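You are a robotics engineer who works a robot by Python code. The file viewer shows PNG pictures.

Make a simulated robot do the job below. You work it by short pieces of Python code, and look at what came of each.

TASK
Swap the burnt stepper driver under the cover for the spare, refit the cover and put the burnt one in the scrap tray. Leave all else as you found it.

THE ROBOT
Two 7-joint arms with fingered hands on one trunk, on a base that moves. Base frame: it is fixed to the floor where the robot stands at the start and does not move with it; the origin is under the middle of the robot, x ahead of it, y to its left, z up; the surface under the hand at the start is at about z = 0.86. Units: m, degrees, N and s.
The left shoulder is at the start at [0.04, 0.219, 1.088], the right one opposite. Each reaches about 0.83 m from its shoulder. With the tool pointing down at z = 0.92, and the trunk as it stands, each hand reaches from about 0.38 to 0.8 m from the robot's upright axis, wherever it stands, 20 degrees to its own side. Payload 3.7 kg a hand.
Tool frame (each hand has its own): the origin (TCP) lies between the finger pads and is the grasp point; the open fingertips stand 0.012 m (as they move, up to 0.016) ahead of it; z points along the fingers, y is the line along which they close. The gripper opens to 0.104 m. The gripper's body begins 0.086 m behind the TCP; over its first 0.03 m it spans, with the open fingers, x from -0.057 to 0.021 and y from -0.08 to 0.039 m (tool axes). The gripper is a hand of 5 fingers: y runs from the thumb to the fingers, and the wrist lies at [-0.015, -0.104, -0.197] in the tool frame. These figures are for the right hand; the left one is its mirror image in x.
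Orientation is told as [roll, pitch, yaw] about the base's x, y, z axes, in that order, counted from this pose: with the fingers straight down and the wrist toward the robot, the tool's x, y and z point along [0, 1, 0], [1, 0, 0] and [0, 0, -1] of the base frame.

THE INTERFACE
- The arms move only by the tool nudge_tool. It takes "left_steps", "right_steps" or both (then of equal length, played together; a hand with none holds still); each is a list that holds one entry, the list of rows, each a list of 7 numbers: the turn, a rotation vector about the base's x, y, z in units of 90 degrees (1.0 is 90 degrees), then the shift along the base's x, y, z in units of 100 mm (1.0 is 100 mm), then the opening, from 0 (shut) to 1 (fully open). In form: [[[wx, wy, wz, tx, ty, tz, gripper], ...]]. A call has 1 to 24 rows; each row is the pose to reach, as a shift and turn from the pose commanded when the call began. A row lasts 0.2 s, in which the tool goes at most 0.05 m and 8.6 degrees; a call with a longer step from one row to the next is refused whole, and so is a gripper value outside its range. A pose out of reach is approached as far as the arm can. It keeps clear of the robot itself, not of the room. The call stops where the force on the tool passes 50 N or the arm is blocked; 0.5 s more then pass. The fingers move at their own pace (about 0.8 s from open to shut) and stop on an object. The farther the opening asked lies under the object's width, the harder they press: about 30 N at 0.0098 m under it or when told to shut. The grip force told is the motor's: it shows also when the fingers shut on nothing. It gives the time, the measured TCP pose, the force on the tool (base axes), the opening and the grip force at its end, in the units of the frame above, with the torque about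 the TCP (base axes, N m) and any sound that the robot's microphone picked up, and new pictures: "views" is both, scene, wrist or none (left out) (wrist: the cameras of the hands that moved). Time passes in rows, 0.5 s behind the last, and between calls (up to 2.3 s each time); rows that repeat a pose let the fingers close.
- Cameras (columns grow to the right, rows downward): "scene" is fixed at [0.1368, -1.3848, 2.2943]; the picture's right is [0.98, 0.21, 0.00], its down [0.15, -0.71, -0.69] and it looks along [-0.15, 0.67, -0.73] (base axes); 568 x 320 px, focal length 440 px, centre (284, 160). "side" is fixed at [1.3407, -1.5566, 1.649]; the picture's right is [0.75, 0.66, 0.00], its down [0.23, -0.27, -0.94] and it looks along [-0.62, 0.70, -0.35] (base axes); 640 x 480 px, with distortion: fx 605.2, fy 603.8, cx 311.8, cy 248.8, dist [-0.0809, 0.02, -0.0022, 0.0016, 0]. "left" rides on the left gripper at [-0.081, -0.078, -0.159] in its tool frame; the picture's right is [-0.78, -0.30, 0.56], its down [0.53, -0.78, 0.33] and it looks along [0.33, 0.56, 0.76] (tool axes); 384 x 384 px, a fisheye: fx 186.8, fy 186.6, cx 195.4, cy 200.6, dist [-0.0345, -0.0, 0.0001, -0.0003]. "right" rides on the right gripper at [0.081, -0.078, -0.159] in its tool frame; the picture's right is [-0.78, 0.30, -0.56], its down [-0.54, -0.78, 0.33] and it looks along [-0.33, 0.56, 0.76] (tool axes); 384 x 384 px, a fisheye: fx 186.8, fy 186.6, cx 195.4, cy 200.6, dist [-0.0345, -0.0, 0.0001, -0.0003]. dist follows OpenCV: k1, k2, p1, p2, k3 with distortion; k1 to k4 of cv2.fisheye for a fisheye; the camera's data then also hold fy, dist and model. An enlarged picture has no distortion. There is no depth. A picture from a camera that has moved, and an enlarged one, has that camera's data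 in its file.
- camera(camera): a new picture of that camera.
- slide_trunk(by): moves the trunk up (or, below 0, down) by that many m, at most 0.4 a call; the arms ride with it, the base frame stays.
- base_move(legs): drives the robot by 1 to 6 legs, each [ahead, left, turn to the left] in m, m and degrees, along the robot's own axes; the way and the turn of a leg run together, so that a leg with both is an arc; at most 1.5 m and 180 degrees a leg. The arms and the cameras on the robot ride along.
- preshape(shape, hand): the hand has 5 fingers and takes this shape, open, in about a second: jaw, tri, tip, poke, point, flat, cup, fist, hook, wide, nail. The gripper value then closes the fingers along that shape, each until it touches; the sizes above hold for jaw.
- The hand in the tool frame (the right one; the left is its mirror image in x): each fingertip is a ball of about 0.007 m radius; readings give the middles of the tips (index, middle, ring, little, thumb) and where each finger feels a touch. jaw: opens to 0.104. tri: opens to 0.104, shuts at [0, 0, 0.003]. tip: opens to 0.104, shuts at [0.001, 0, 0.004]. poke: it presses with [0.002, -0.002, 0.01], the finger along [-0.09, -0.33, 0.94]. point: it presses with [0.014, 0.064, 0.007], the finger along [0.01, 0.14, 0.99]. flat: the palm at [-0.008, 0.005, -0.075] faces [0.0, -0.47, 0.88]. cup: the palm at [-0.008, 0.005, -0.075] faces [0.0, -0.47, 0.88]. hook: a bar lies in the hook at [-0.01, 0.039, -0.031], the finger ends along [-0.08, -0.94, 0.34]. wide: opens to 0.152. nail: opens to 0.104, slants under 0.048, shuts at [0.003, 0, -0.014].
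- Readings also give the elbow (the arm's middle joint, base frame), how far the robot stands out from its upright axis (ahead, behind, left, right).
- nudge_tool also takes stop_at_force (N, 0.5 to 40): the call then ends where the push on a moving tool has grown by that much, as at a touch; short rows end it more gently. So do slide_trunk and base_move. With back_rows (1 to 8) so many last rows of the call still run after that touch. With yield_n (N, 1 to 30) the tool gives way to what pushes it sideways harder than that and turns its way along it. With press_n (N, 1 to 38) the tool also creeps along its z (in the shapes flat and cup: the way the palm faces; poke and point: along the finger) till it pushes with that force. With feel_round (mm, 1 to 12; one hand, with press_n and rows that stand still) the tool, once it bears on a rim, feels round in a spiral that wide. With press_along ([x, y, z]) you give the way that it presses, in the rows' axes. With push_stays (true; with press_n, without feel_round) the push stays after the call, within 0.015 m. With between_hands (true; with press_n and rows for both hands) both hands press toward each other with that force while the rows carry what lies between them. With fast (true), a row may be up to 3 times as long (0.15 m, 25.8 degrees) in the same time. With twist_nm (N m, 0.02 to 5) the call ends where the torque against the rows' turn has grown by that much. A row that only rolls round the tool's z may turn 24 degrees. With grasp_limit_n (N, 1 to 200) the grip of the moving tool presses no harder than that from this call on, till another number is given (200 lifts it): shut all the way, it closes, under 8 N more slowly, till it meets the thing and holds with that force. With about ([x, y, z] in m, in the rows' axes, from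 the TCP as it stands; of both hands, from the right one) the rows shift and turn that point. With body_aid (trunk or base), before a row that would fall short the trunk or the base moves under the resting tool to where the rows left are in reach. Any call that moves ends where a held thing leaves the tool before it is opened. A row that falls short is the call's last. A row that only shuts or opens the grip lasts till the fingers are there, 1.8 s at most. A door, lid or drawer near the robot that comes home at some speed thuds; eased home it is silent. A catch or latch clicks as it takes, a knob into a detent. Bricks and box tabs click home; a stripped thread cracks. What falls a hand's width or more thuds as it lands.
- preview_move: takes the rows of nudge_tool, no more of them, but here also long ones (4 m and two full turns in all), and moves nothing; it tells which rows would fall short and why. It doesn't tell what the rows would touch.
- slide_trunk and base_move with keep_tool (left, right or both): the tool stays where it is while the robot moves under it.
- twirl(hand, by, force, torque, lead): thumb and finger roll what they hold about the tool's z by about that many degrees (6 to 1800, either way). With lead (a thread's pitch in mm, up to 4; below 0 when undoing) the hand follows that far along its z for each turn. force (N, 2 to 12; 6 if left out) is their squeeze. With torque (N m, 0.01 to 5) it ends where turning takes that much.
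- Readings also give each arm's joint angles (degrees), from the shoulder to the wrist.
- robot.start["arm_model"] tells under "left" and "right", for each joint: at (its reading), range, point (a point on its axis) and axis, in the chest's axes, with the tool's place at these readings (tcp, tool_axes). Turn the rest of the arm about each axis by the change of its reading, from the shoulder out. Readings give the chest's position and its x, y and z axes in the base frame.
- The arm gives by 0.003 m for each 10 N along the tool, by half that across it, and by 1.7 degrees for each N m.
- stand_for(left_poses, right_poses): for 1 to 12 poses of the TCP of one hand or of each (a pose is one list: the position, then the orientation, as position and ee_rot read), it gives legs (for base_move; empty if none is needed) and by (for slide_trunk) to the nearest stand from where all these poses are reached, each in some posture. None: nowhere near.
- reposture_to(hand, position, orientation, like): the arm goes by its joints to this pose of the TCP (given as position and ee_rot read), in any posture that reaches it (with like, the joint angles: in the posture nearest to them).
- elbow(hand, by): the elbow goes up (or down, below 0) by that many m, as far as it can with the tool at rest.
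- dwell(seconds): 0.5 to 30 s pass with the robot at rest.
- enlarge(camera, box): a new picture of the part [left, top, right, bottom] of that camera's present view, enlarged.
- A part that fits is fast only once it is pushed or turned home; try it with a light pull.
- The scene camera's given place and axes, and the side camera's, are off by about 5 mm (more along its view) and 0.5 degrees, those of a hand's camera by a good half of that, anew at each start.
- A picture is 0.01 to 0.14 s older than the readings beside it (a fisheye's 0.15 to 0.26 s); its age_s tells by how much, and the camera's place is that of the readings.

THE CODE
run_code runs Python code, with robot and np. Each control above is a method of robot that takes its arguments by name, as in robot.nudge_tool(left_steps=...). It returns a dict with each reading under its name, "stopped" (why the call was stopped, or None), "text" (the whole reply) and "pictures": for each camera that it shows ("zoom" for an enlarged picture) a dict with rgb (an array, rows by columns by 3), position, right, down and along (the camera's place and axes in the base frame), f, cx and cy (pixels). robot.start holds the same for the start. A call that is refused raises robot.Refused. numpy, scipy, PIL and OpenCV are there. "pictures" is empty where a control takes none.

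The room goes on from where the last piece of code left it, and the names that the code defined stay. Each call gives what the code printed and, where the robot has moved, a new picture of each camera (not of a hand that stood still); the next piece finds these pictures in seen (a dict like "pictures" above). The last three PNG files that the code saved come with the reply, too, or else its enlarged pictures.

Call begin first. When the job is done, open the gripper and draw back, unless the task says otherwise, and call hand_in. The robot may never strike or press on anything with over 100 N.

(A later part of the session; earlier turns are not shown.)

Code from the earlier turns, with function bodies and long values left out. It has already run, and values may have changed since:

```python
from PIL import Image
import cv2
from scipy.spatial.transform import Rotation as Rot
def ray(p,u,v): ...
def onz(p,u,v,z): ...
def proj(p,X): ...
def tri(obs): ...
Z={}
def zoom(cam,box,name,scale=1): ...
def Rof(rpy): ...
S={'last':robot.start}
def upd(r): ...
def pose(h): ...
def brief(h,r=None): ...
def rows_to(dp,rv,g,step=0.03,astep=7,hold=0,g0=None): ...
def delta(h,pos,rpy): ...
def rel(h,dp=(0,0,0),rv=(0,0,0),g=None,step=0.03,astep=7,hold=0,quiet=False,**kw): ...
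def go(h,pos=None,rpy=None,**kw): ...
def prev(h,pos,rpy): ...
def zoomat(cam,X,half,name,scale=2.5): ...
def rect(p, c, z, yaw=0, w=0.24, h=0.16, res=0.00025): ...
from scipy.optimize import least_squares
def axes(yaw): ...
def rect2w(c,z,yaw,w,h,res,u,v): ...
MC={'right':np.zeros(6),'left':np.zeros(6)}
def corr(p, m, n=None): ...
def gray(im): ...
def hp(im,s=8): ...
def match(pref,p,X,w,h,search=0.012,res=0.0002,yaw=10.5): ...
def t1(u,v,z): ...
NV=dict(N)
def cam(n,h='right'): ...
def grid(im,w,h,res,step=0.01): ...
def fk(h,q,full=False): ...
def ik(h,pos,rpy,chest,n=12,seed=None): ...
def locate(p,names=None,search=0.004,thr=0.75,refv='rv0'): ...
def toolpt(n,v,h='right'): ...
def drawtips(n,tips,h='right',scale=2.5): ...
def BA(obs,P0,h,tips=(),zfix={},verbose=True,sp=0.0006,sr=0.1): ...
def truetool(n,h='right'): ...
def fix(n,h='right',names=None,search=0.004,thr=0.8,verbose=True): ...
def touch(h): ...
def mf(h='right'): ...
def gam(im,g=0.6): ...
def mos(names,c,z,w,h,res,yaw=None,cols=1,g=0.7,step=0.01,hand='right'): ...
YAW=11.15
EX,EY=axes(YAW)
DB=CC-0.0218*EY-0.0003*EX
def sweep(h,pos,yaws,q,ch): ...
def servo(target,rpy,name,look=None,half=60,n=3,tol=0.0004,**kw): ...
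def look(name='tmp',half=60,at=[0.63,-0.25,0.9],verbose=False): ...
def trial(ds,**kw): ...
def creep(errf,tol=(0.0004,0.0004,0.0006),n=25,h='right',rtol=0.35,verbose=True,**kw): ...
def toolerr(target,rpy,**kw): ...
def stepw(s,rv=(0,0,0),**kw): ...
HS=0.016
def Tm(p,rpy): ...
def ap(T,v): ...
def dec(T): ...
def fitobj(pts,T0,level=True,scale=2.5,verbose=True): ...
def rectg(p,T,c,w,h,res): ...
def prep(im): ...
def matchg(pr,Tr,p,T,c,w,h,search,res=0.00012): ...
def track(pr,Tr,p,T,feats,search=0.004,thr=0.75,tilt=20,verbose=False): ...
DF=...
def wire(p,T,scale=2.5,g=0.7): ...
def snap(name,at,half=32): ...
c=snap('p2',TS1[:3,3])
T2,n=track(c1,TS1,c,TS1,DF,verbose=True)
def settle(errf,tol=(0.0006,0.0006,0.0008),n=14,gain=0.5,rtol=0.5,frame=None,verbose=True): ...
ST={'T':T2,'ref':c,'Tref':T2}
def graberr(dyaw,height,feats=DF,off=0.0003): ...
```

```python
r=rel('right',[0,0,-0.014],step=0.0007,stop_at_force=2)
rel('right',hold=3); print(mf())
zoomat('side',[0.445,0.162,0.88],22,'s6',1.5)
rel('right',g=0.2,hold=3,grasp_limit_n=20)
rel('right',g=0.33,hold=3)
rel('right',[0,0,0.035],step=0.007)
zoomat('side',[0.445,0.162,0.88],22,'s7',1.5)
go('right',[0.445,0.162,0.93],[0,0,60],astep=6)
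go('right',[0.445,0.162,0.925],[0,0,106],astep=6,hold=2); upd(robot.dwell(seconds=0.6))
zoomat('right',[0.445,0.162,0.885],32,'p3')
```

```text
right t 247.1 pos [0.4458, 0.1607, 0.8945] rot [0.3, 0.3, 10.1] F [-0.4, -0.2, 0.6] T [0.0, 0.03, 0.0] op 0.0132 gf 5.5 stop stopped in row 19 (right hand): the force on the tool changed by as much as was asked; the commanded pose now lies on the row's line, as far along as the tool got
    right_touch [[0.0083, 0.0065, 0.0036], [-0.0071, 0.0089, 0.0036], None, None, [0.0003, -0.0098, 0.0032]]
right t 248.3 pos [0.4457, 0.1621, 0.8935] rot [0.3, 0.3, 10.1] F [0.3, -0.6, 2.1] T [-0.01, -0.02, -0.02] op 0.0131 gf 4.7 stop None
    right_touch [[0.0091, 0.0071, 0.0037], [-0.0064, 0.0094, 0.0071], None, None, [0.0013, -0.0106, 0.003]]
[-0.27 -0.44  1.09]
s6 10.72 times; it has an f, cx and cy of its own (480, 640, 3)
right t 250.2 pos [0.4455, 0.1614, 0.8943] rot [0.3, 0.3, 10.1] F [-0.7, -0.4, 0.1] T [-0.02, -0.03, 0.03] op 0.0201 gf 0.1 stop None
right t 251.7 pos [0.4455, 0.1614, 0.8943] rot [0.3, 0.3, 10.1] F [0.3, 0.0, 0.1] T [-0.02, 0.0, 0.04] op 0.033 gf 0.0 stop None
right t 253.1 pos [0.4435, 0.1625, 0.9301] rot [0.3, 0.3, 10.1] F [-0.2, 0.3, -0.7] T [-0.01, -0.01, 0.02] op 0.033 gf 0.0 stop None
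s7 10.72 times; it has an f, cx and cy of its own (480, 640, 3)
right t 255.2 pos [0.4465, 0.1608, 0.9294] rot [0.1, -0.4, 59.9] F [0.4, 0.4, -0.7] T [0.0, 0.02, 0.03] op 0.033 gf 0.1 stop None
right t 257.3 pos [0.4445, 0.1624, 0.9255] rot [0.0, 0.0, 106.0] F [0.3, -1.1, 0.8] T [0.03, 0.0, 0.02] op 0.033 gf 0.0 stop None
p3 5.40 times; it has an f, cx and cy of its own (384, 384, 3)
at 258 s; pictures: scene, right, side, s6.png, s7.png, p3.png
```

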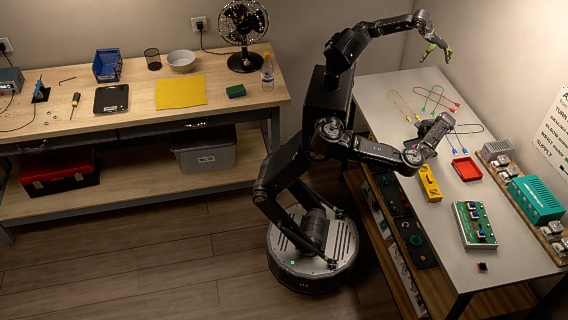

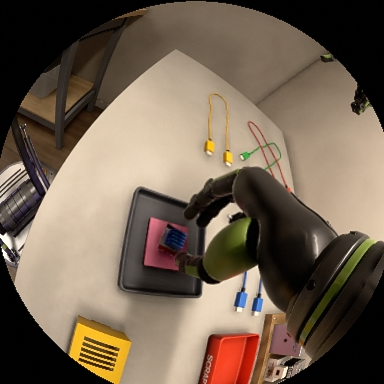

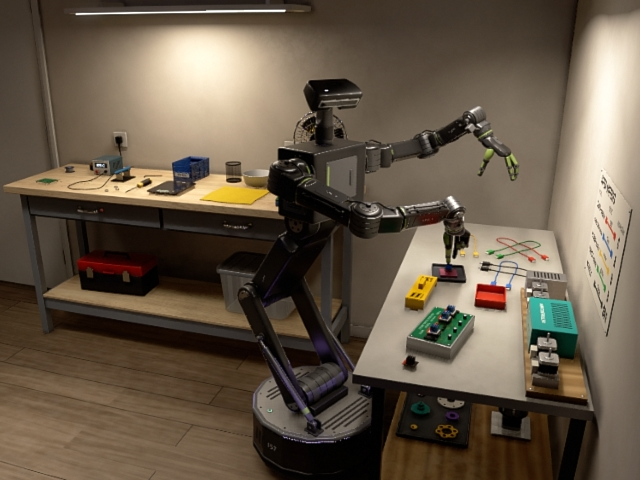

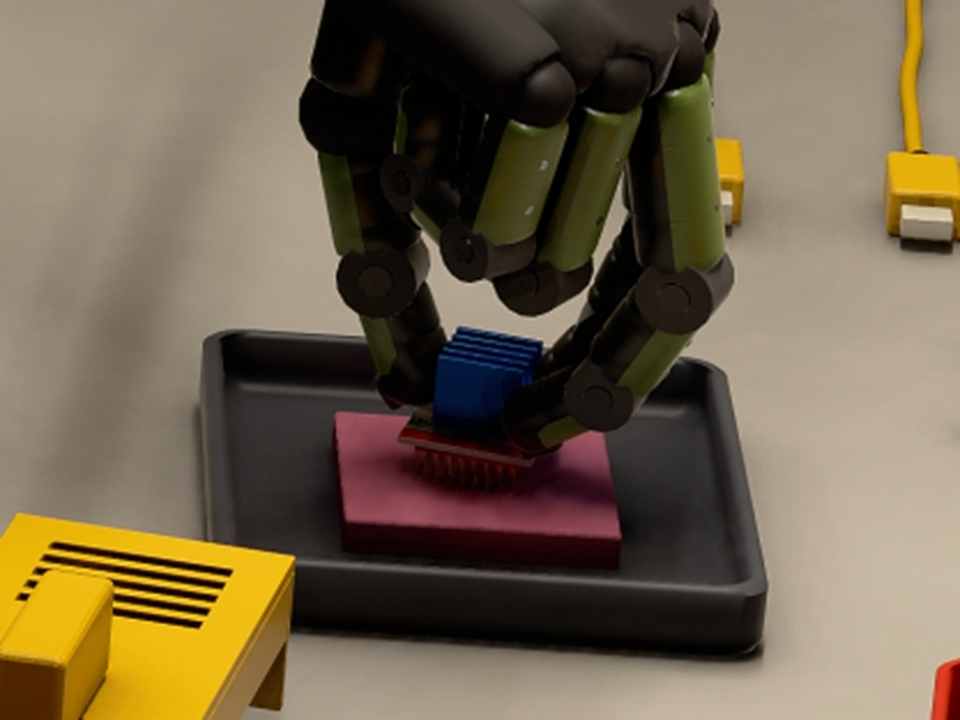

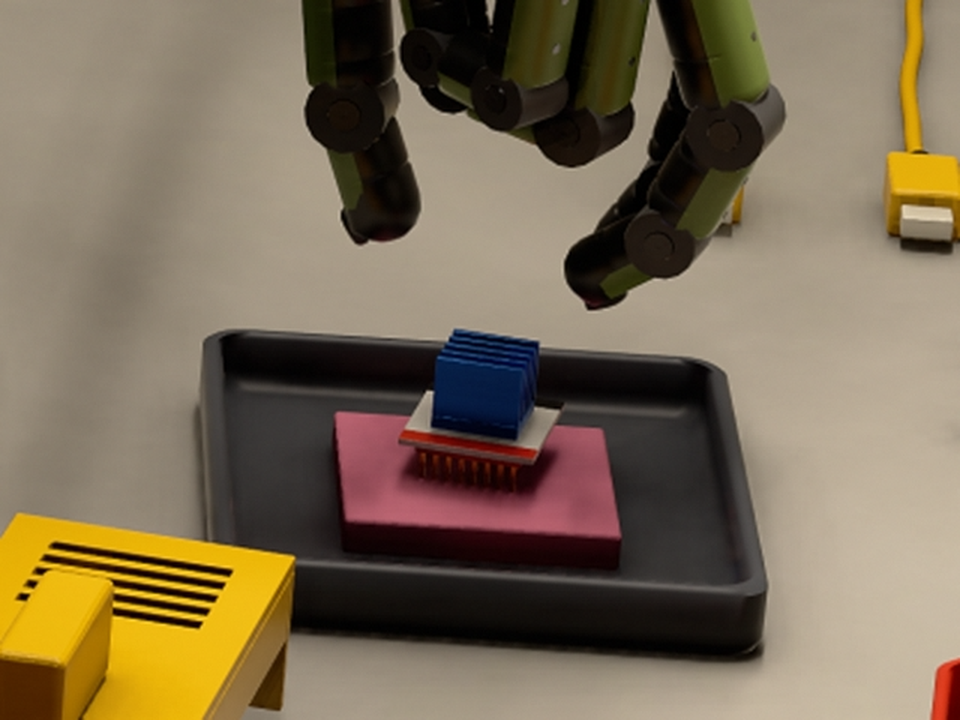

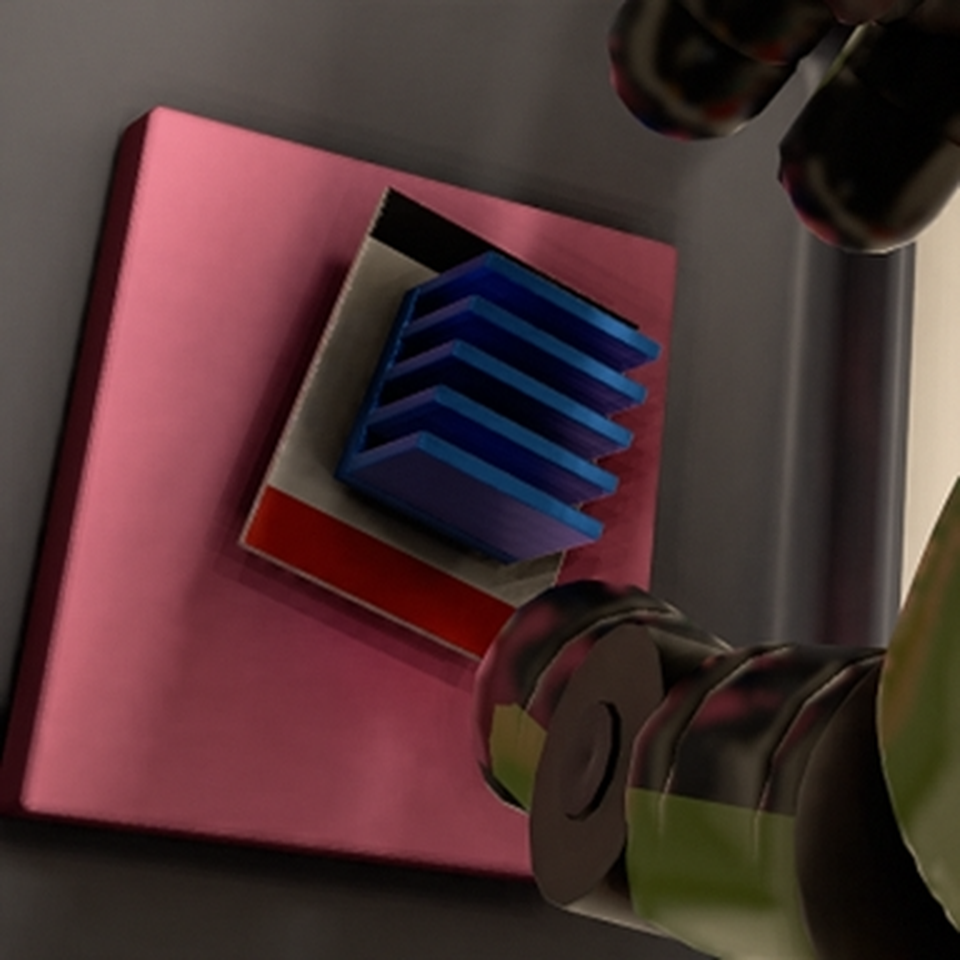

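```python
c3=cam('p3')
pts=[((17,14,0),(389,189)),((-17,14,0),(246,541)),((12,14,0),(371,235)),((-12,14,0),(268,486)),((9,9,16),(492,251)),((9,-9,16),(661,346)),((-9,9,16),(417,443)),((-9,-9,16),(597,538)),((-9,9,0),(337,479)),((-9,-9,0),(511,563))]
T3=fitobj([(c3,a,b) for a,b in pts],Tm([0.445,0.162,0.879],[0,0,106]))
ST={'T':T3,'ref':c3,'Tref':T3}
DF2=[((0.0145,0.012,0),0.009,0.007),((-0.0145,0.013,0),0.010,0.007),((-0.0145,0.010,0),0.010,0.011),((0,0,HS),0.02,0.02),((0,0.007,HS),0.02,0.008),((0,-0.007,HS),0.02,0.008)]
def graberr2(height,pitch=-3.5,off=-0.0003,feats=DF2):
    def f():
        c=snap('cur',ST['T'][:3,3]+[0,0,0.005]); T,n=track(ST['ref'],ST['Tref'],c,ST['T'],feats); assert n>=3,n
        ST['T']=T; p,e=pose('right'); yaw=dec(T)[1][2]; ex,ey=axes(yaw)
        return T[:3,3]+[0,0,height]-off*ey+0.0006*ex-p,Rot.from_matrix(Rof([0,pitch,yaw])@Rof(e).T).as_rotvec(degrees=True)
    return f
settle(graberr2(0.034),tol=(0.0012,0.0012,0.003))
rel('right',[0,0,-0.017],step=0.003,hold=2,stop_at_force=3); upd(robot.dwell(seconds=0.5))
ex,ey=axes(dec(T3)[1][2]); FR=np.array([ex,ey,[0,0,1]]).T
settle(graberr2(0.0148),tol=(0.0009,0.0004,0.0006),frame=FR,n=20)
Image.fromarray(wire(cam('cur'),ST['T'])).save('a.png')
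```

```text
[0.4431 0.1664 0.8797] [ -0.02   0.   108.06] res [ 0.7 -0.8  1.1 -0.4 -0.8  1.4  1.6 -1.1 -1.2 -0.3  0.2 -0.9  1.   2.8
  1.6  0.7 -4.2 -1.8 -5.   1.2]
  err [ -2.06   4.56 -11.28] [3.54 1.08 2.17]
  err [-0.84  2.6  -1.38] [-0.13  0.06 -0.19]
  err [-0.97  0.23  0.83] [-0.   -0.   -0.22]
right t 262.9 pos [0.4431, 0.1672, 0.8983] rot [0.0, -3.5, 108.3] F [0.5, 0.2, 0.2] T [-0.01, -0.02, -0.02] op 0.033 gf 0.0 stop None
  err [ 0.9   0.16 -3.2 ] [-0.   -0.   -0.33]
  err [-1.7   0.86 -0.86] [ 0.   -0.   -0.35]
  err [-0.95  0.6  -0.36] [-0.    0.   -0.27]
  err [0.4  0.54 0.7 ] [-0.   -0.   -0.49]
  err [-3.38 -1.35 -1.62] [-0.03  0.09 -0.31]
  err [3.52 1.79 1.44] [-0.03  0.09 -0.31]
  err [-0.76 -0.47 -2.24] [-0.03  0.09 -0.26]
  err [-1.95  0.76  1.77] [-0.03  0.09 -0.37]
  err [-1.01  0.44  1.87] [-0.03  0.09 -0.26]
  err [ 1.71 -1.19 -0.44] [-0.06  0.19 -0.61]
  err [ 1.68 -1.36 -0.87] [0.1  0.03 0.21]
  err [-0.91  0.88  0.87] [0.1  0.03 0.28]
  err [-0.51  1.31  1.2 ] [0.1  0.03 0.17]
  err [-0.05 -1.37 -0.72] [0.1  0.03 0.23]
  err [-1.25  0.26  0.54] [0.1  0.03 0.07]
  err [ 0.08 -1.19  1.58] [0.1  0.03 0.09]
  err [ 0.82  2.21 -1.85] [0.1  0.03 0.2 ]
  err [-0.46 -0.55  0.88] [0.1  0.03 0.22]
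  err [-0.56  0.46 -0.49] [0.1  0.03 0.17]
  err [-0.39  0.76 -0.08] [0.1  0.03 0.2 ]
  err [-0.19 -0.02 -0.06] [0.1  0.03 0.18]
at 292 s; pictures: scene, right, side, a.png
```

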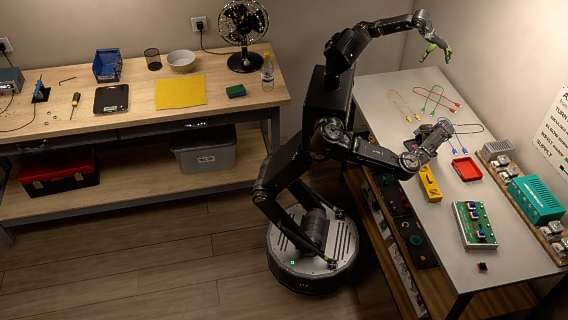

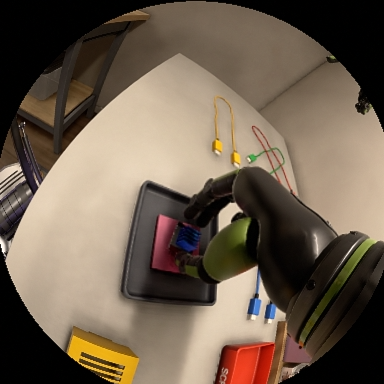

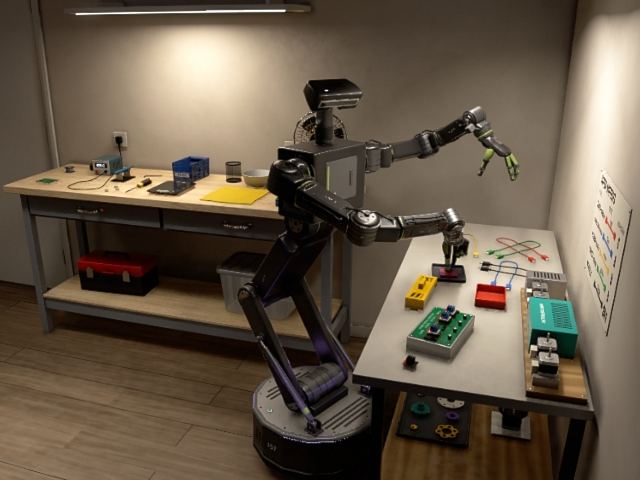

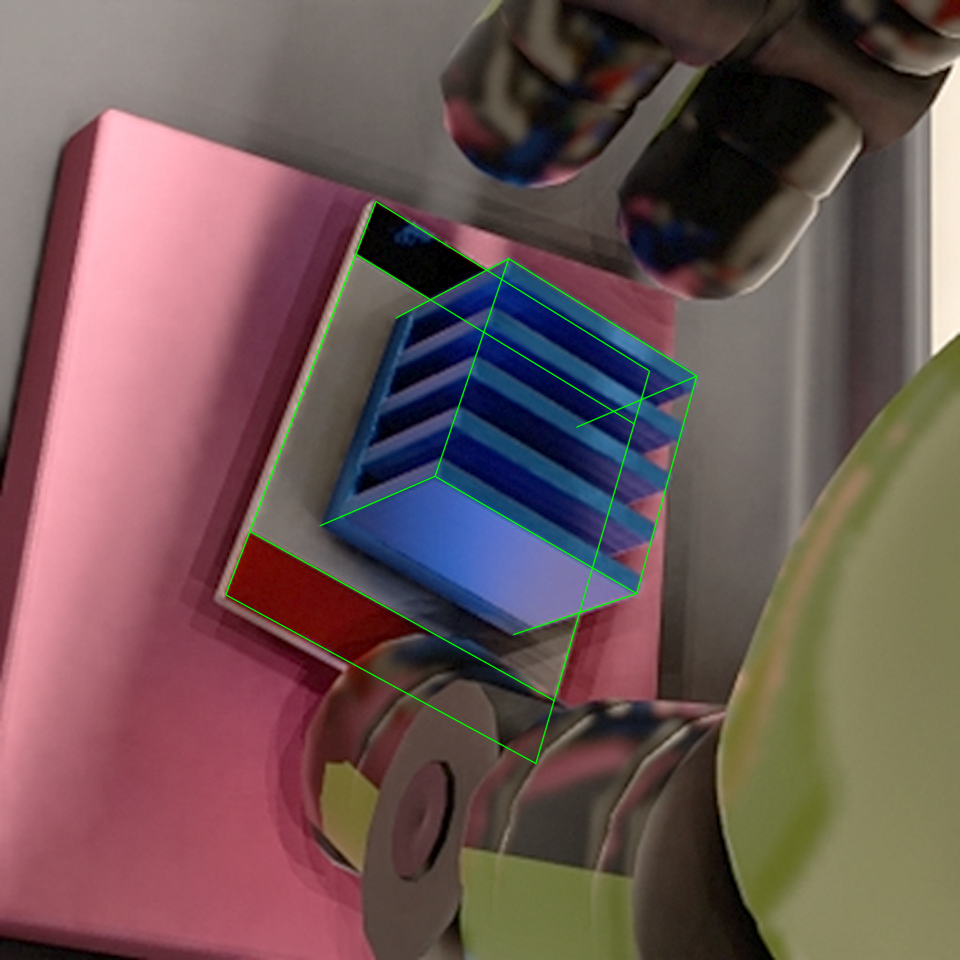

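```python
REF4=cam('cur'); T4=ST['T'].copy()
rel('right',g=0.0,hold=8,grasp_limit_n=16); touch('right')
c=snap('h0',T4[:3,3]+[0,0,0.005]); Image.fromarray(wire(c,T4)).save('a.png')
rel('right',[0,0,0.02],step=0.004,hold=2); touch('right'); upd(robot.dwell(seconds=0.6))
zoomat('right',T4[:3,3]+[0,0,0.025],32,'h1')
zoomat('side',[0.445,0.162,0.89],22,'s6',1.5)
```

```text
right t 294.3 pos [0.4434, 0.166, 0.8949] rot [0.0, -3.4, 107.8] F [-0.2, 1.3, 1.4] T [0.03, 0.02, -0.01] op 0.0116 gf 16.2 stop None
    right_touch [[0.0085, 0.0064, 0.0039], [-0.0076, 0.0078, 0.0037], None, None, [0.0, -0.0107, 0.0025]]
   left_mean force: [0.13, -0.03, 0.1]
   right_mean force: [-0.03, 0.04, 0.1]
   right_fingertips: [[0.0086, 0.0127, 0.004], [-0.0095, 0.0115, 0.0041], [-0.0253, -0.0051, -0.0652], [-0.0371, -0.005, -0.0694], [0.0, -0.0151, 0.0032]]
   right_touch: [[0.0085, 0.0064, 0.0039], [-0.0076, 0.0078, 0.0037], -, -, [0.0, -0.0107, 0.0025]]
   right joints allow a turn about the tool's z of: [140.0, -40.0]
right t 295.8 pos [0.4424, 0.1649, 0.9159] rot [0.0, -3.5, 108.0] F [0.9, -0.1, -0.2] T [-0.01, 0.0, 0.04] op 0.0116 gf 15.2 stop None
    right_touch [[0.0086, 0.0072, 0.005], [-0.0078, 0.008, 0.0032], None, None, [0.0008, -0.0111, 0.0037]]
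   left_mean force: [-0.02, 0.1, -0.09]
   right_mean force: [0.08, -0.08, 0.06]
   right_fingertips: [[0.0086, 0.0127, 0.004], [-0.0095, 0.0115, 0.0041], [-0.0252, -0.0036, -0.0657], [-0.0369, -0.0053, -0.0709], [0.0, -0.0151, 0.0032]]
   right_touch: [[0.0086, 0.0072, 0.005], [-0.0078, 0.008, 0.0032], -, -, [0.0008, -0.0111, 0.0037]]
   right joints allow a turn about the tool's z of: [150.0, -40.0]
h1 5.56 times; it has an f, cx and cy of its own (384, 384, 3)
s6 10.72 times; it has an f, cx and cy of its own (480, 640, 3)
at 296 s; pictures: scene, right, side, a.png, h1.png, s6.png
```

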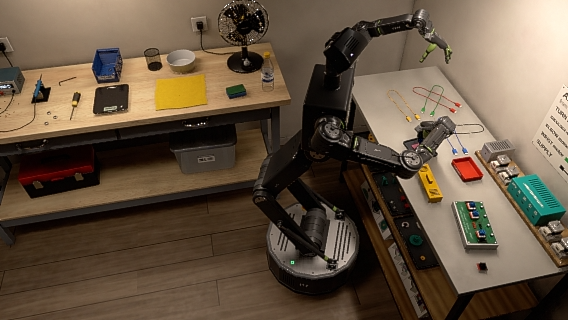

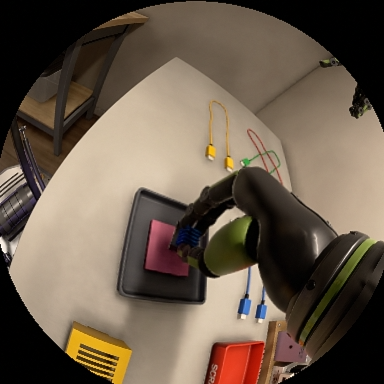

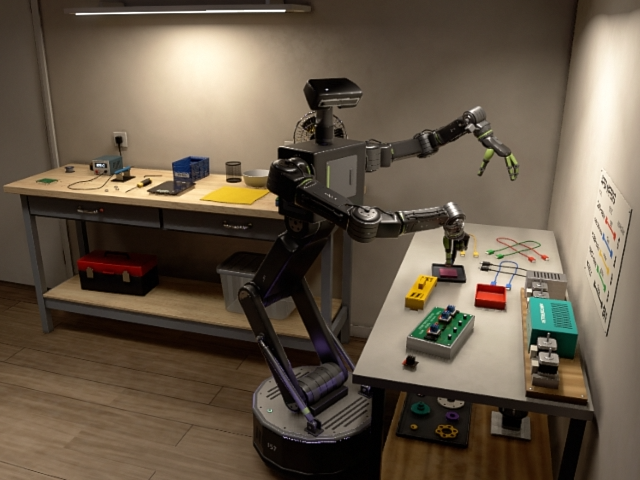

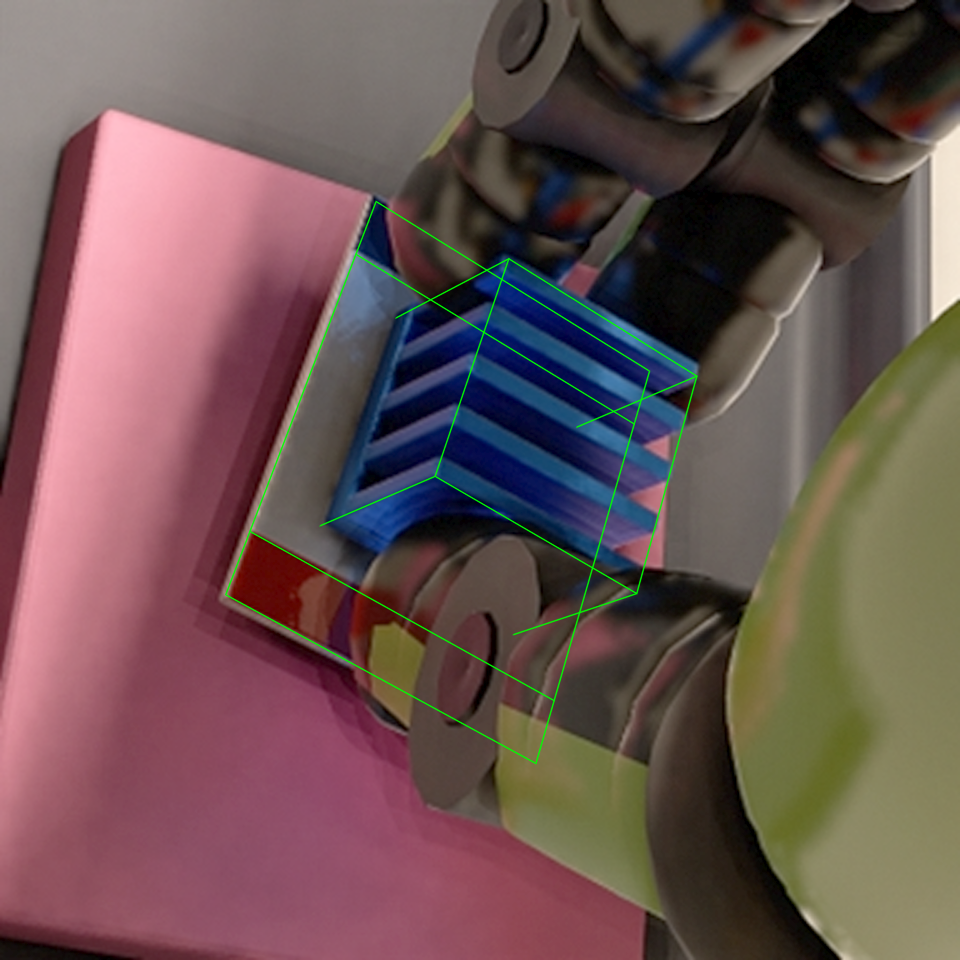

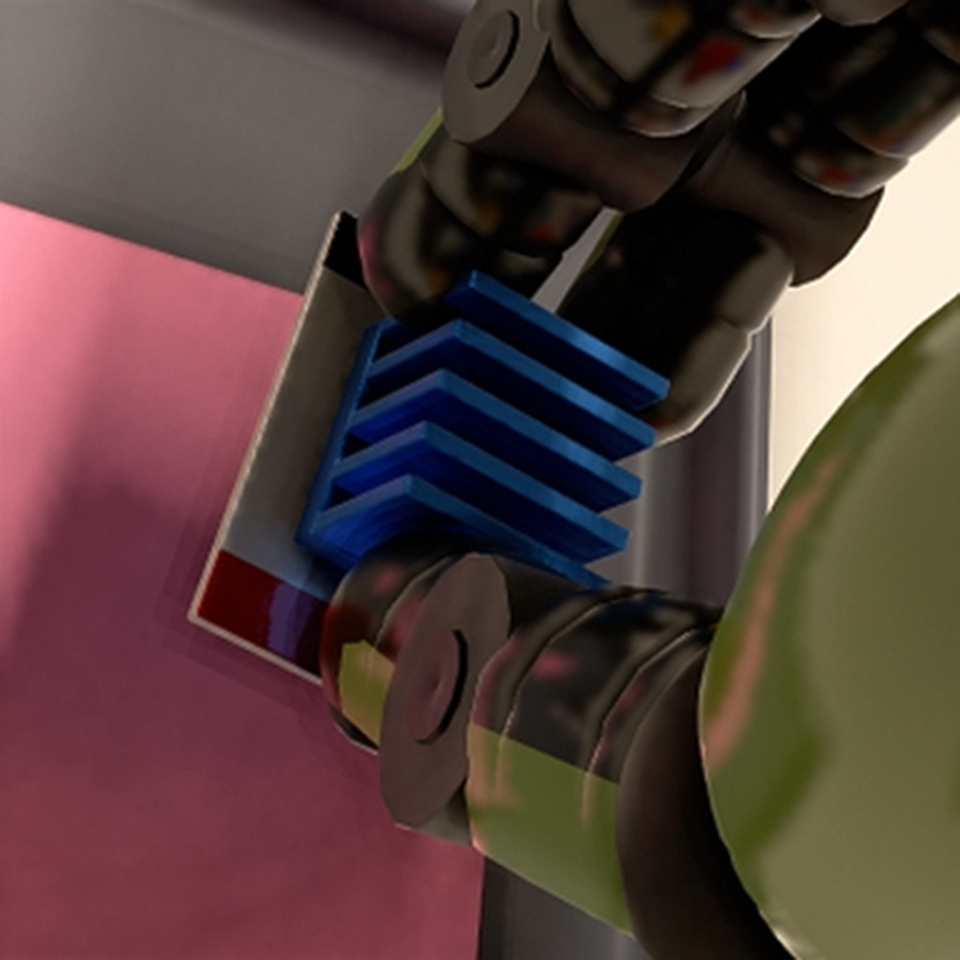

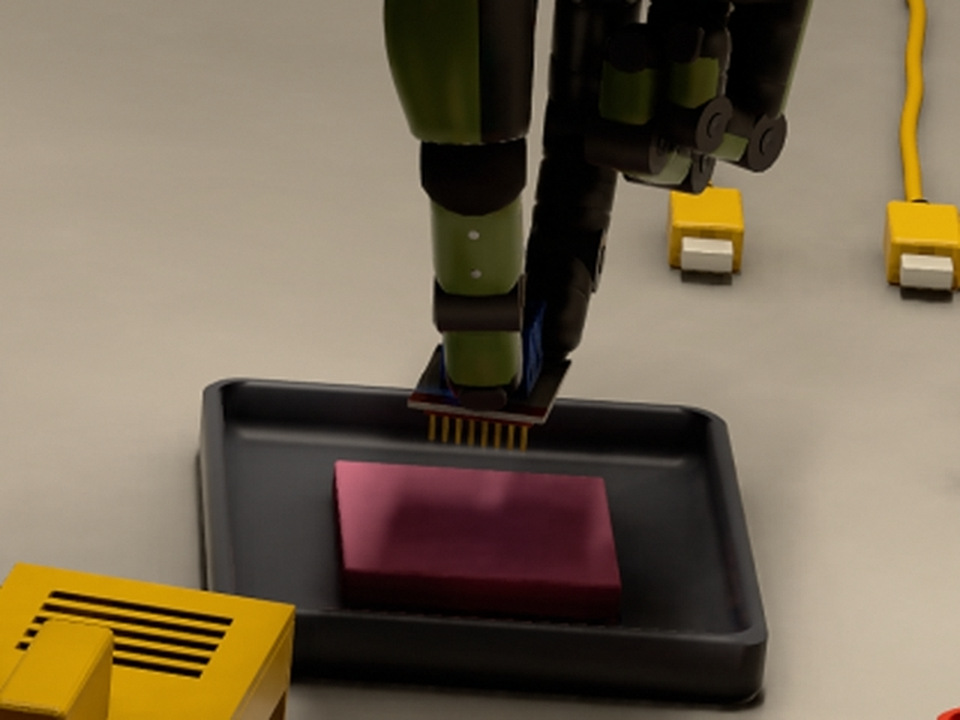

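```python
def Ttool(name,true=False):
    p,e=truetool(name) if true else Z[name]['tool']['right']
    T=np.eye(4); T[:3,:3]=Rof(e); T[:3,3]=p; return T
INH0=np.linalg.inv(Ttool('h0'))@T4
rel('right',[0,0,0.085],step=0.015)
go('right',[0.52,0.0,1.0],[0,-3.5,60],step=0.02,astep=5)
go('right',[DB[0],DB[1],1.0],[0,-3.5,YAW],step=0.02,astep=5); print(S['last']['right_joint angles'])
go('right',[DB[0],DB[1],0.955],[0,-3.5,YAW],step=0.01,hold=2); upd(robot.dwell(seconds=0.6)); touch('right')
print(look('h2w'))
c=snap('h2',pose('right')[0]-[0,0,0.01]); NV['h2']=NV['h2w']; c=cam('h2')
Tg=Ttool('h2',True)@INH0; print(dec(Tg))
Image.fromarray(wire(c,Tg)).save('a.png')
Image.fromarray(gam(cv2.resize(c['rgb'],None,fx=2.5,fy=2.5,interpolation=cv2.INTER_CUBIC),0.7)).save('b.png')
zoomat('side',[DB[0],DB[1],0.925],22,'s6',1.5)
```

```text
right t 298.0 pos [0.4419, 0.1654, 1.002] rot [0.5, -3.4, 107.8] F [0.0, -0.3, -0.2] T [-0.03, 0.02, 0.01] op 0.0116 gf 15.6 stop None
    right_touch [[0.0089, 0.007, 0.0041], [-0.0084, 0.0074, 0.0041], None, None, [0.0002, -0.0107, 0.003]]
right t 300.5 pos [0.5211, -0.001, 0.9958] rot [-0.2, -3.5, 59.8] F [-0.1, -0.3, -0.2] T [0.01, 0.0, -0.01] op 0.0112 gf 16.4 stop None
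    right_touch [[0.0077, 0.0087, 0.004], [-0.0087, 0.0071, 0.0037], None, None, [-0.0002, -0.011, 0.0032]]
right t 304.0 pos [0.6498, -0.2612, 1.0003] rot [-0.1, -3.5, 11.4] F [0.1, -0.3, -0.3] T [-0.01, 0.0, 0.01] op 0.0104 gf 16.2 stop None
    right_touch [[0.009, 0.0072, 0.0044], [-0.0085, 0.0086, 0.0039], None, None, [-0.0008, -0.0113, 0.0023]]
[84.9, 45.8, -82.2, 77.2, 70.1, -55.4, 24.1]
right t 305.5 pos [0.6519, -0.2575, 0.9581] rot [-0.2, -3.4, 10.8] F [-0.1, 0.4, -0.4] T [0.02, -0.03, 0.04] op 0.0111 gf 15.6 stop None
    right_touch [[0.0089, 0.0071, 0.0037], [-0.0078, 0.0082, 0.0042], None, None, [0.0005, -0.0109, 0.0027]]
   left_mean force: [0.04, -0.13, 0.34]
   right_mean force: [0.06, -0.01, -0.11]
   right_fingertips: [[0.0086, 0.0113, 0.0031], [-0.0091, 0.0136, 0.004], [-0.0252, -0.0036, -0.0657], [-0.0369, -0.0053, -0.0709], [-0.0006, -0.0146, 0.003]]
   right_touch: [[0.009, 0.007, 0.0034], [-0.0079, 0.0087, 0.0044], -, -, [0.0002, -0.011, 0.0036]]
(array([ 0.652 , -0.2583,  0.9591]), array([-0.248 , -3.4076, 10.833 ]))
(array([ 0.6512, -0.2588,  0.9442]), array([-0.2595, -0.0044, 10.9938]))
s6 10.69 times; it has an f, cx and cy of its own (480, 640, 3)
at 306 s; pictures: scene, right, side, a.png, b.png, s6.png
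```

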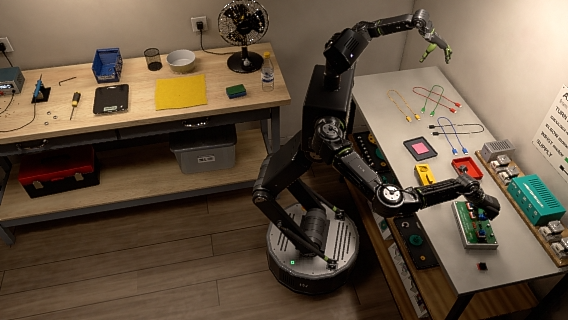

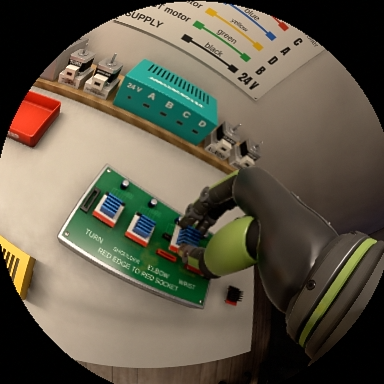

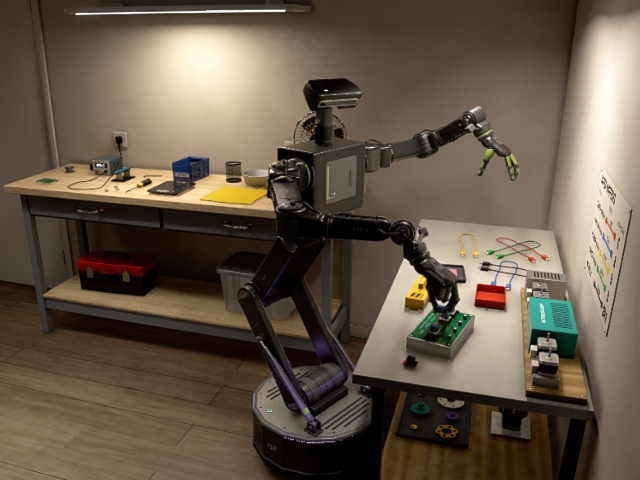

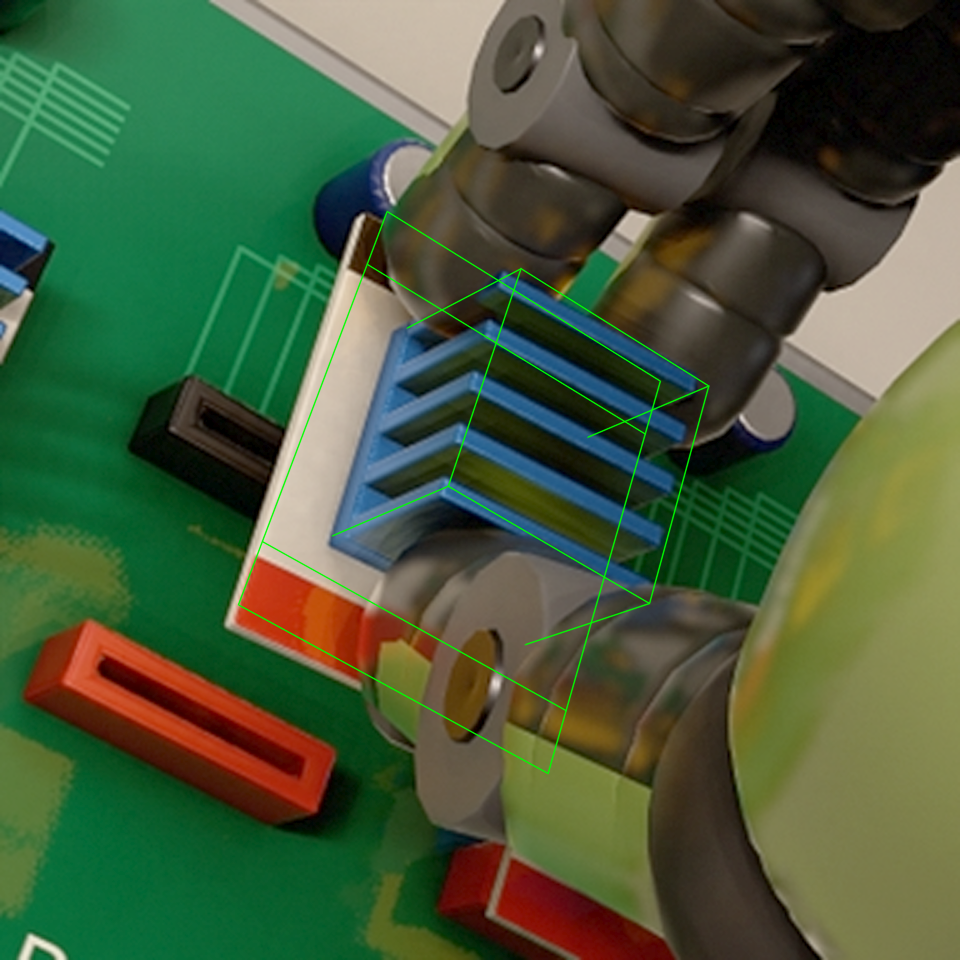

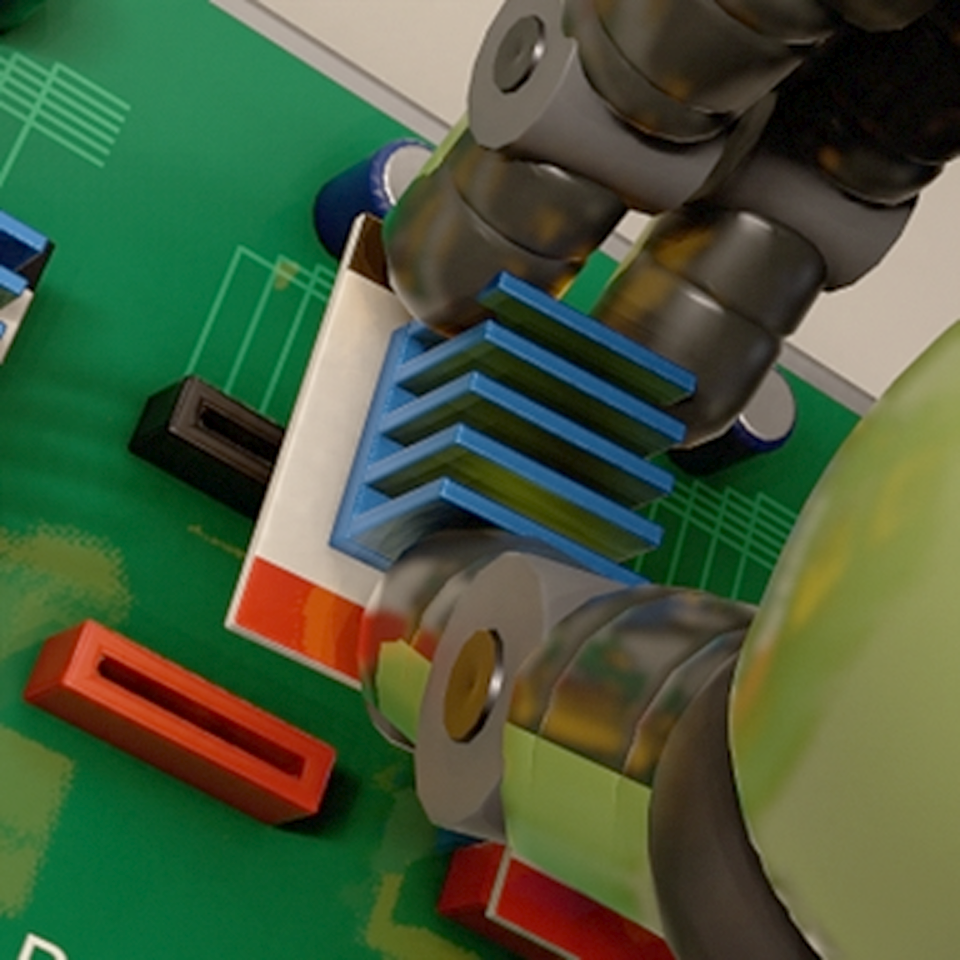

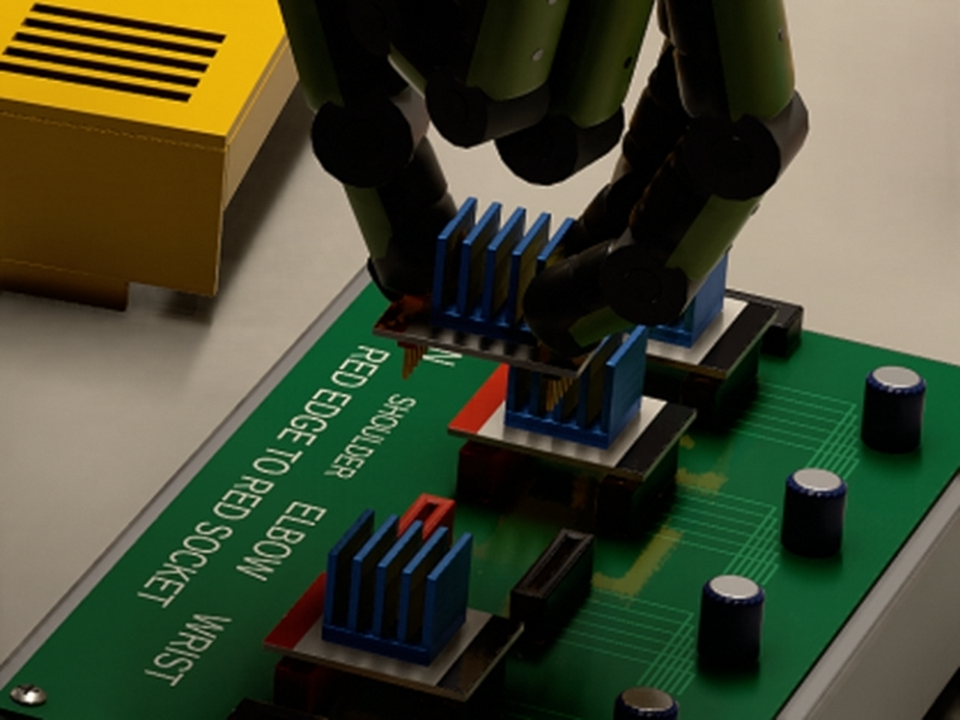

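```python
sv=Z['s6']
def Tdrv(k): # k: 0 TURN .. 3 WRIST
    return Tm(DB+(2-k)*0.0434*EY,[0,0,YAW])
cal=[(3,(-17,-14,0),(264,640)),(3,(17,-14,0),(469,692)),(3,(17,14,0),(524,624)),(1,(-17,-14,0),(448,429)),(1,(17,-14,0),(645,475)),(1,(17,14,0),(697,411)),(0,(17,-14,0),(728,367)),(0,(17,14,0),(777,305)),
     (3,(-8.25,-9,16),(333,553)),(3,(-8.25,9,16),(371,512)),(3,(8.25,-9,16),(433,577)),(3,(8.25,9,16),(470,535))]
def f(x):
    q=corr(sv,x); return np.concatenate([proj(q,ap(Tdrv(k),np.array(v)/1000))*1.5-uv for k,v,uv in cal]+[x[:3]/0.008,x[3:]/np.radians(0.5)])
s=least_squares(f,np.zeros(6),x_scale=0.001); MC['side']=s.x; print(s.x[:3]*1000,np.degrees(s.x[3:]),np.round(s.fun[:-6],1))
sc_=corr(sv,MC['side'])
hp_=[((17,14,0),(367,213)),((12,14,0),(350,265)),((-12,14,0),(256,556)),((-17,14,0),(235,621)),((9,9,16),(503,272)),((9,-9,16),(697,381)),((-9,9,16),(441,492))]
sp_=[((-17,-14,0),(373,326)),((17,-14,0),(577,372)),((-8.25,-9,16),(441,239)),((-8.25,9,16),(473,199)),((0,-9,16),(492,249)),((0,9,16),(522,209)),((4.1,-9,16),(517,255)),((4.1,9,16),(547,214)),((8.25,9,16),(572,219))]
H_=[(c,a,b) for a,b in hp_]; S_=[(sc_,a,np.array(b)*2.5/1.5) for a,b in sp_]
fitobj(H_,Tg,level=False); TH=fitobj(H_+S_,Tg,level=False)
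INH=np.linalg.inv(Ttool('h2',True))@TH
REFH=c; TREFH=TH.copy()
Image.fromarray(wire(c,TH)).save('a.png'); Image.fromarray(wire(sc_,TH,1.5)).save('b.png')
```

```text
[ 10.4751 -14.2008  -2.1717] [ 0.0867 -0.4575  0.1706] [-0.   3.  -1.3  2.2  2.3 -2.9 -0.8 -1.6 -1.1 -0.7  0.6 -3.7 -1.5  4.3
  0.9  2.1  0.2  1.3  1.1 -3.3 -0.7  1.7  0.4 -2.4]
[ 0.6506 -0.2582  0.9443] [-0.45 -0.15 13.83] res [ 0.2  0.6 -0.7  3.3 -0.3 -1.1 -0.6 -0.8  1.9 -0.8  0.1 -2.4 -0.2  4. ]
[ 0.6489 -0.2572  0.9477] [-1.89  0.37 13.9 ] res [ -0.2  -3.   -1.    0.4  -0.6   0.8  -0.9   2.4   1.5  -8.7   7.2 -10.
  -0.3  -0.1  -1.7   3.7  -0.7   0.9   0.7  -0.7   0.4  -0.4  -1.7   0.2
   0.7   0.1  -2.1  -1.1  -0.    0.4  -0.2   0.7]
at 306 s; pictures: a.png, b.png
```

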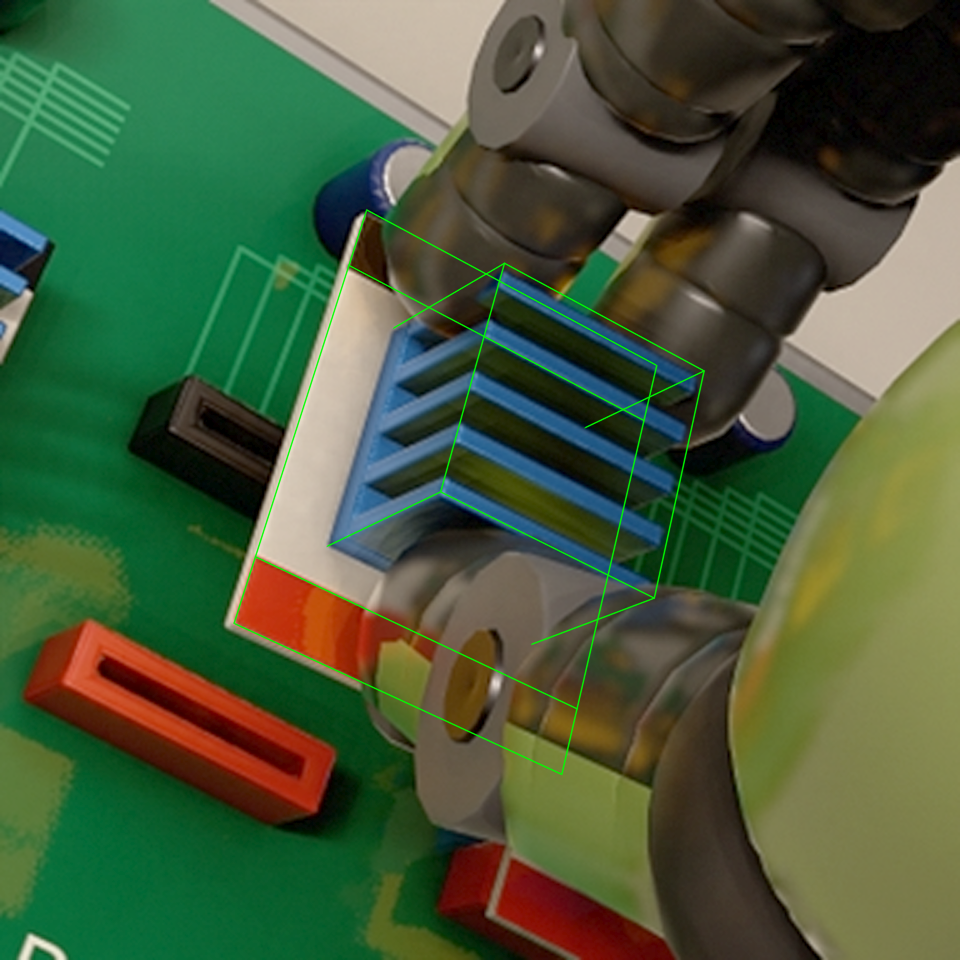

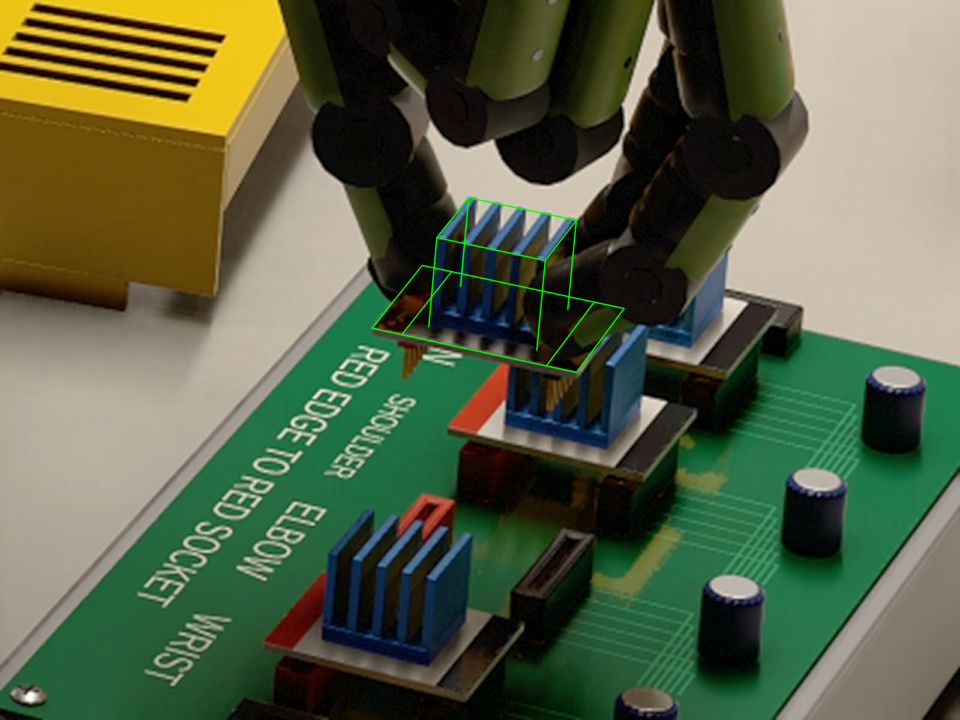

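```python
d0p=[((17,14,0),(446,188)),((17,-14,0),(569,264)),((-17,14,0),(350,317)),((-17,-14,0),(486,394)),((9,9,16),(471,196)),((9,-9,16),(554,249)),((-9,9,16),(418,263)),((-9,-9,16),(508,316))]
d2p=[((17,14,0),(348,216)),((17,-14,0),(510,231)),((-17,14,0),(321,401)),((-17,-14,0),(492,407)),((9,9,16),(377,248)),((9,-9,16),(488,255)),((-9,9,16),(361,346)),((-9,-9,16),(478,357))]
for (v,a),(v,b) in zip(d0p,d2p):
    X,r=tri([(cam('d0'),a[0]/2.5,a[1]/2.5),(cam('d2'),b[0]/2.5,b[1]/2.5)]); print(v,ap(np.linalg.inv(Tdrv(1)),X)*1000,r)
for k in (1,0.99,0.985,0.98,0.975):
    print(k,end=' '); T_=fitobj([(cc,np.array(a)*k,b) for cc,a,b in H_]+[(cc,np.array(a),b) for cc,a,b in S_],Tg,level=False)
im=wire(sc_,Tdrv(3),1.5)
Tt=Ttool('h2',True)
for v in S['last']['right_fingertips'][:2]+S['last']['right_fingertips'][4:]:
    X=ap(Tt,v); uv=proj(sc_,X)*1.5; d=(X-sc_['position'])@sc_['along']; cv2.circle(im,(int(uv[0]),int(uv[1])),int(0.007*sc_['f']/d*1.5),(0,255,255),1,cv2.LINE_AA)
Image.fromarray(im).save('a.png')
Image.fromarray(wire(c,Tdrv(2))).save('b.png')
Image.fromarray(wire(cam('d0z'),Tdrv(3))).save('c.png')
```

```text
(17, 14, 0) [16.8783 13.9479 -0.0849] [0.0002, 0.0002]
(17, -14, 0) [ 16.6891 -13.1623   1.7447] [0.0002, 0.0002]
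(-17, 14, 0) [-16.0632  13.8417  -1.7998] [0.0001, 0.0001]
(-17, -14, 0) [-16.3368 -13.5698   0.7963] [0.0001, 0.0001]
(9, 9, 16) [ 9.0873  8.8913 15.6201] [0.0, 0.0]
(9, -9, 16) [ 9.6083 -8.559  15.2271] [0.0, 0.0]
(-9, 9, 16) [-7.4561  9.2963 13.8172] [0.0, 0.0]
(-9, -9, 16) [-8.6311 -8.4893 17.3124] [0.0001, 0.0001]
1 [ 0.6489 -0.2572  0.9477] [-1.89  0.37 13.9 ] res [ -0.2  -3.   -1.    0.4  -0.6   0.8  -0.9   2.4   1.5  -8.7   7.2 -10.
  -0.3  -0.1  -1.7   3.7  -0.7   0.9   0.7  -0.7   0.4  -0.4  -1.7   0.2
   0.7   0.1  -2.1  -1.1  -0.    0.4  -0.2   0.7]
0.99 [ 0.6489 -0.2571  0.9476] [-1.67  0.28 13.92] res [-0.3 -1.1 -1.   1.9  0.2 -0.4  0.1  0.5  0.4 -6.4  3.6 -8.6 -1.   0.1
 -1.5  4.2 -0.5  0.9  0.4 -0.3  0.2 -0.6 -1.9  0.5  0.5 -0.2 -2.3 -0.9
 -0.3 -0.  -0.4  0.3]
0.985 [ 0.6489 -0.2571  0.9476] [-1.57  0.22 13.94] res [-0.3 -0.1 -1.   2.6  0.7 -1.   0.6 -0.5 -0.1 -5.2  1.9 -7.9 -1.3  0.2
 -1.4  4.5 -0.3  0.9  0.3 -0.   0.  -0.7 -2.   0.6  0.4 -0.4 -2.4 -0.8
 -0.4 -0.2 -0.6  0. ]
0.98 [ 0.6489 -0.257   0.9476] [-1.48  0.15 13.94] res [-0.1  0.8 -0.7  3.3  1.3 -1.6  1.4 -1.5 -0.5 -4.   0.3 -7.3 -1.5  0.3
 -1.2  4.9 -0.2  0.8  0.2  0.2 -0.1 -0.8 -2.1  0.7  0.3 -0.6 -2.6 -0.7
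 -0.5 -0.5 -0.7 -0.3]
0.975 [ 0.6489 -0.257   0.9476] [-1.4   0.1  13.95] res [ 0.2  1.7 -0.3  4.   2.1 -2.3  2.2 -2.5 -0.7 -2.9 -1.1 -6.7 -1.5  0.2
 -1.1  5.1 -0.   0.8  0.1  0.3 -0.1 -0.9 -2.2  0.8  0.2 -0.7 -2.6 -0.7
 -0.5 -0.7 -0.7 -0.5]
at 306 s; pictures: a.png, b.png, c.png
```

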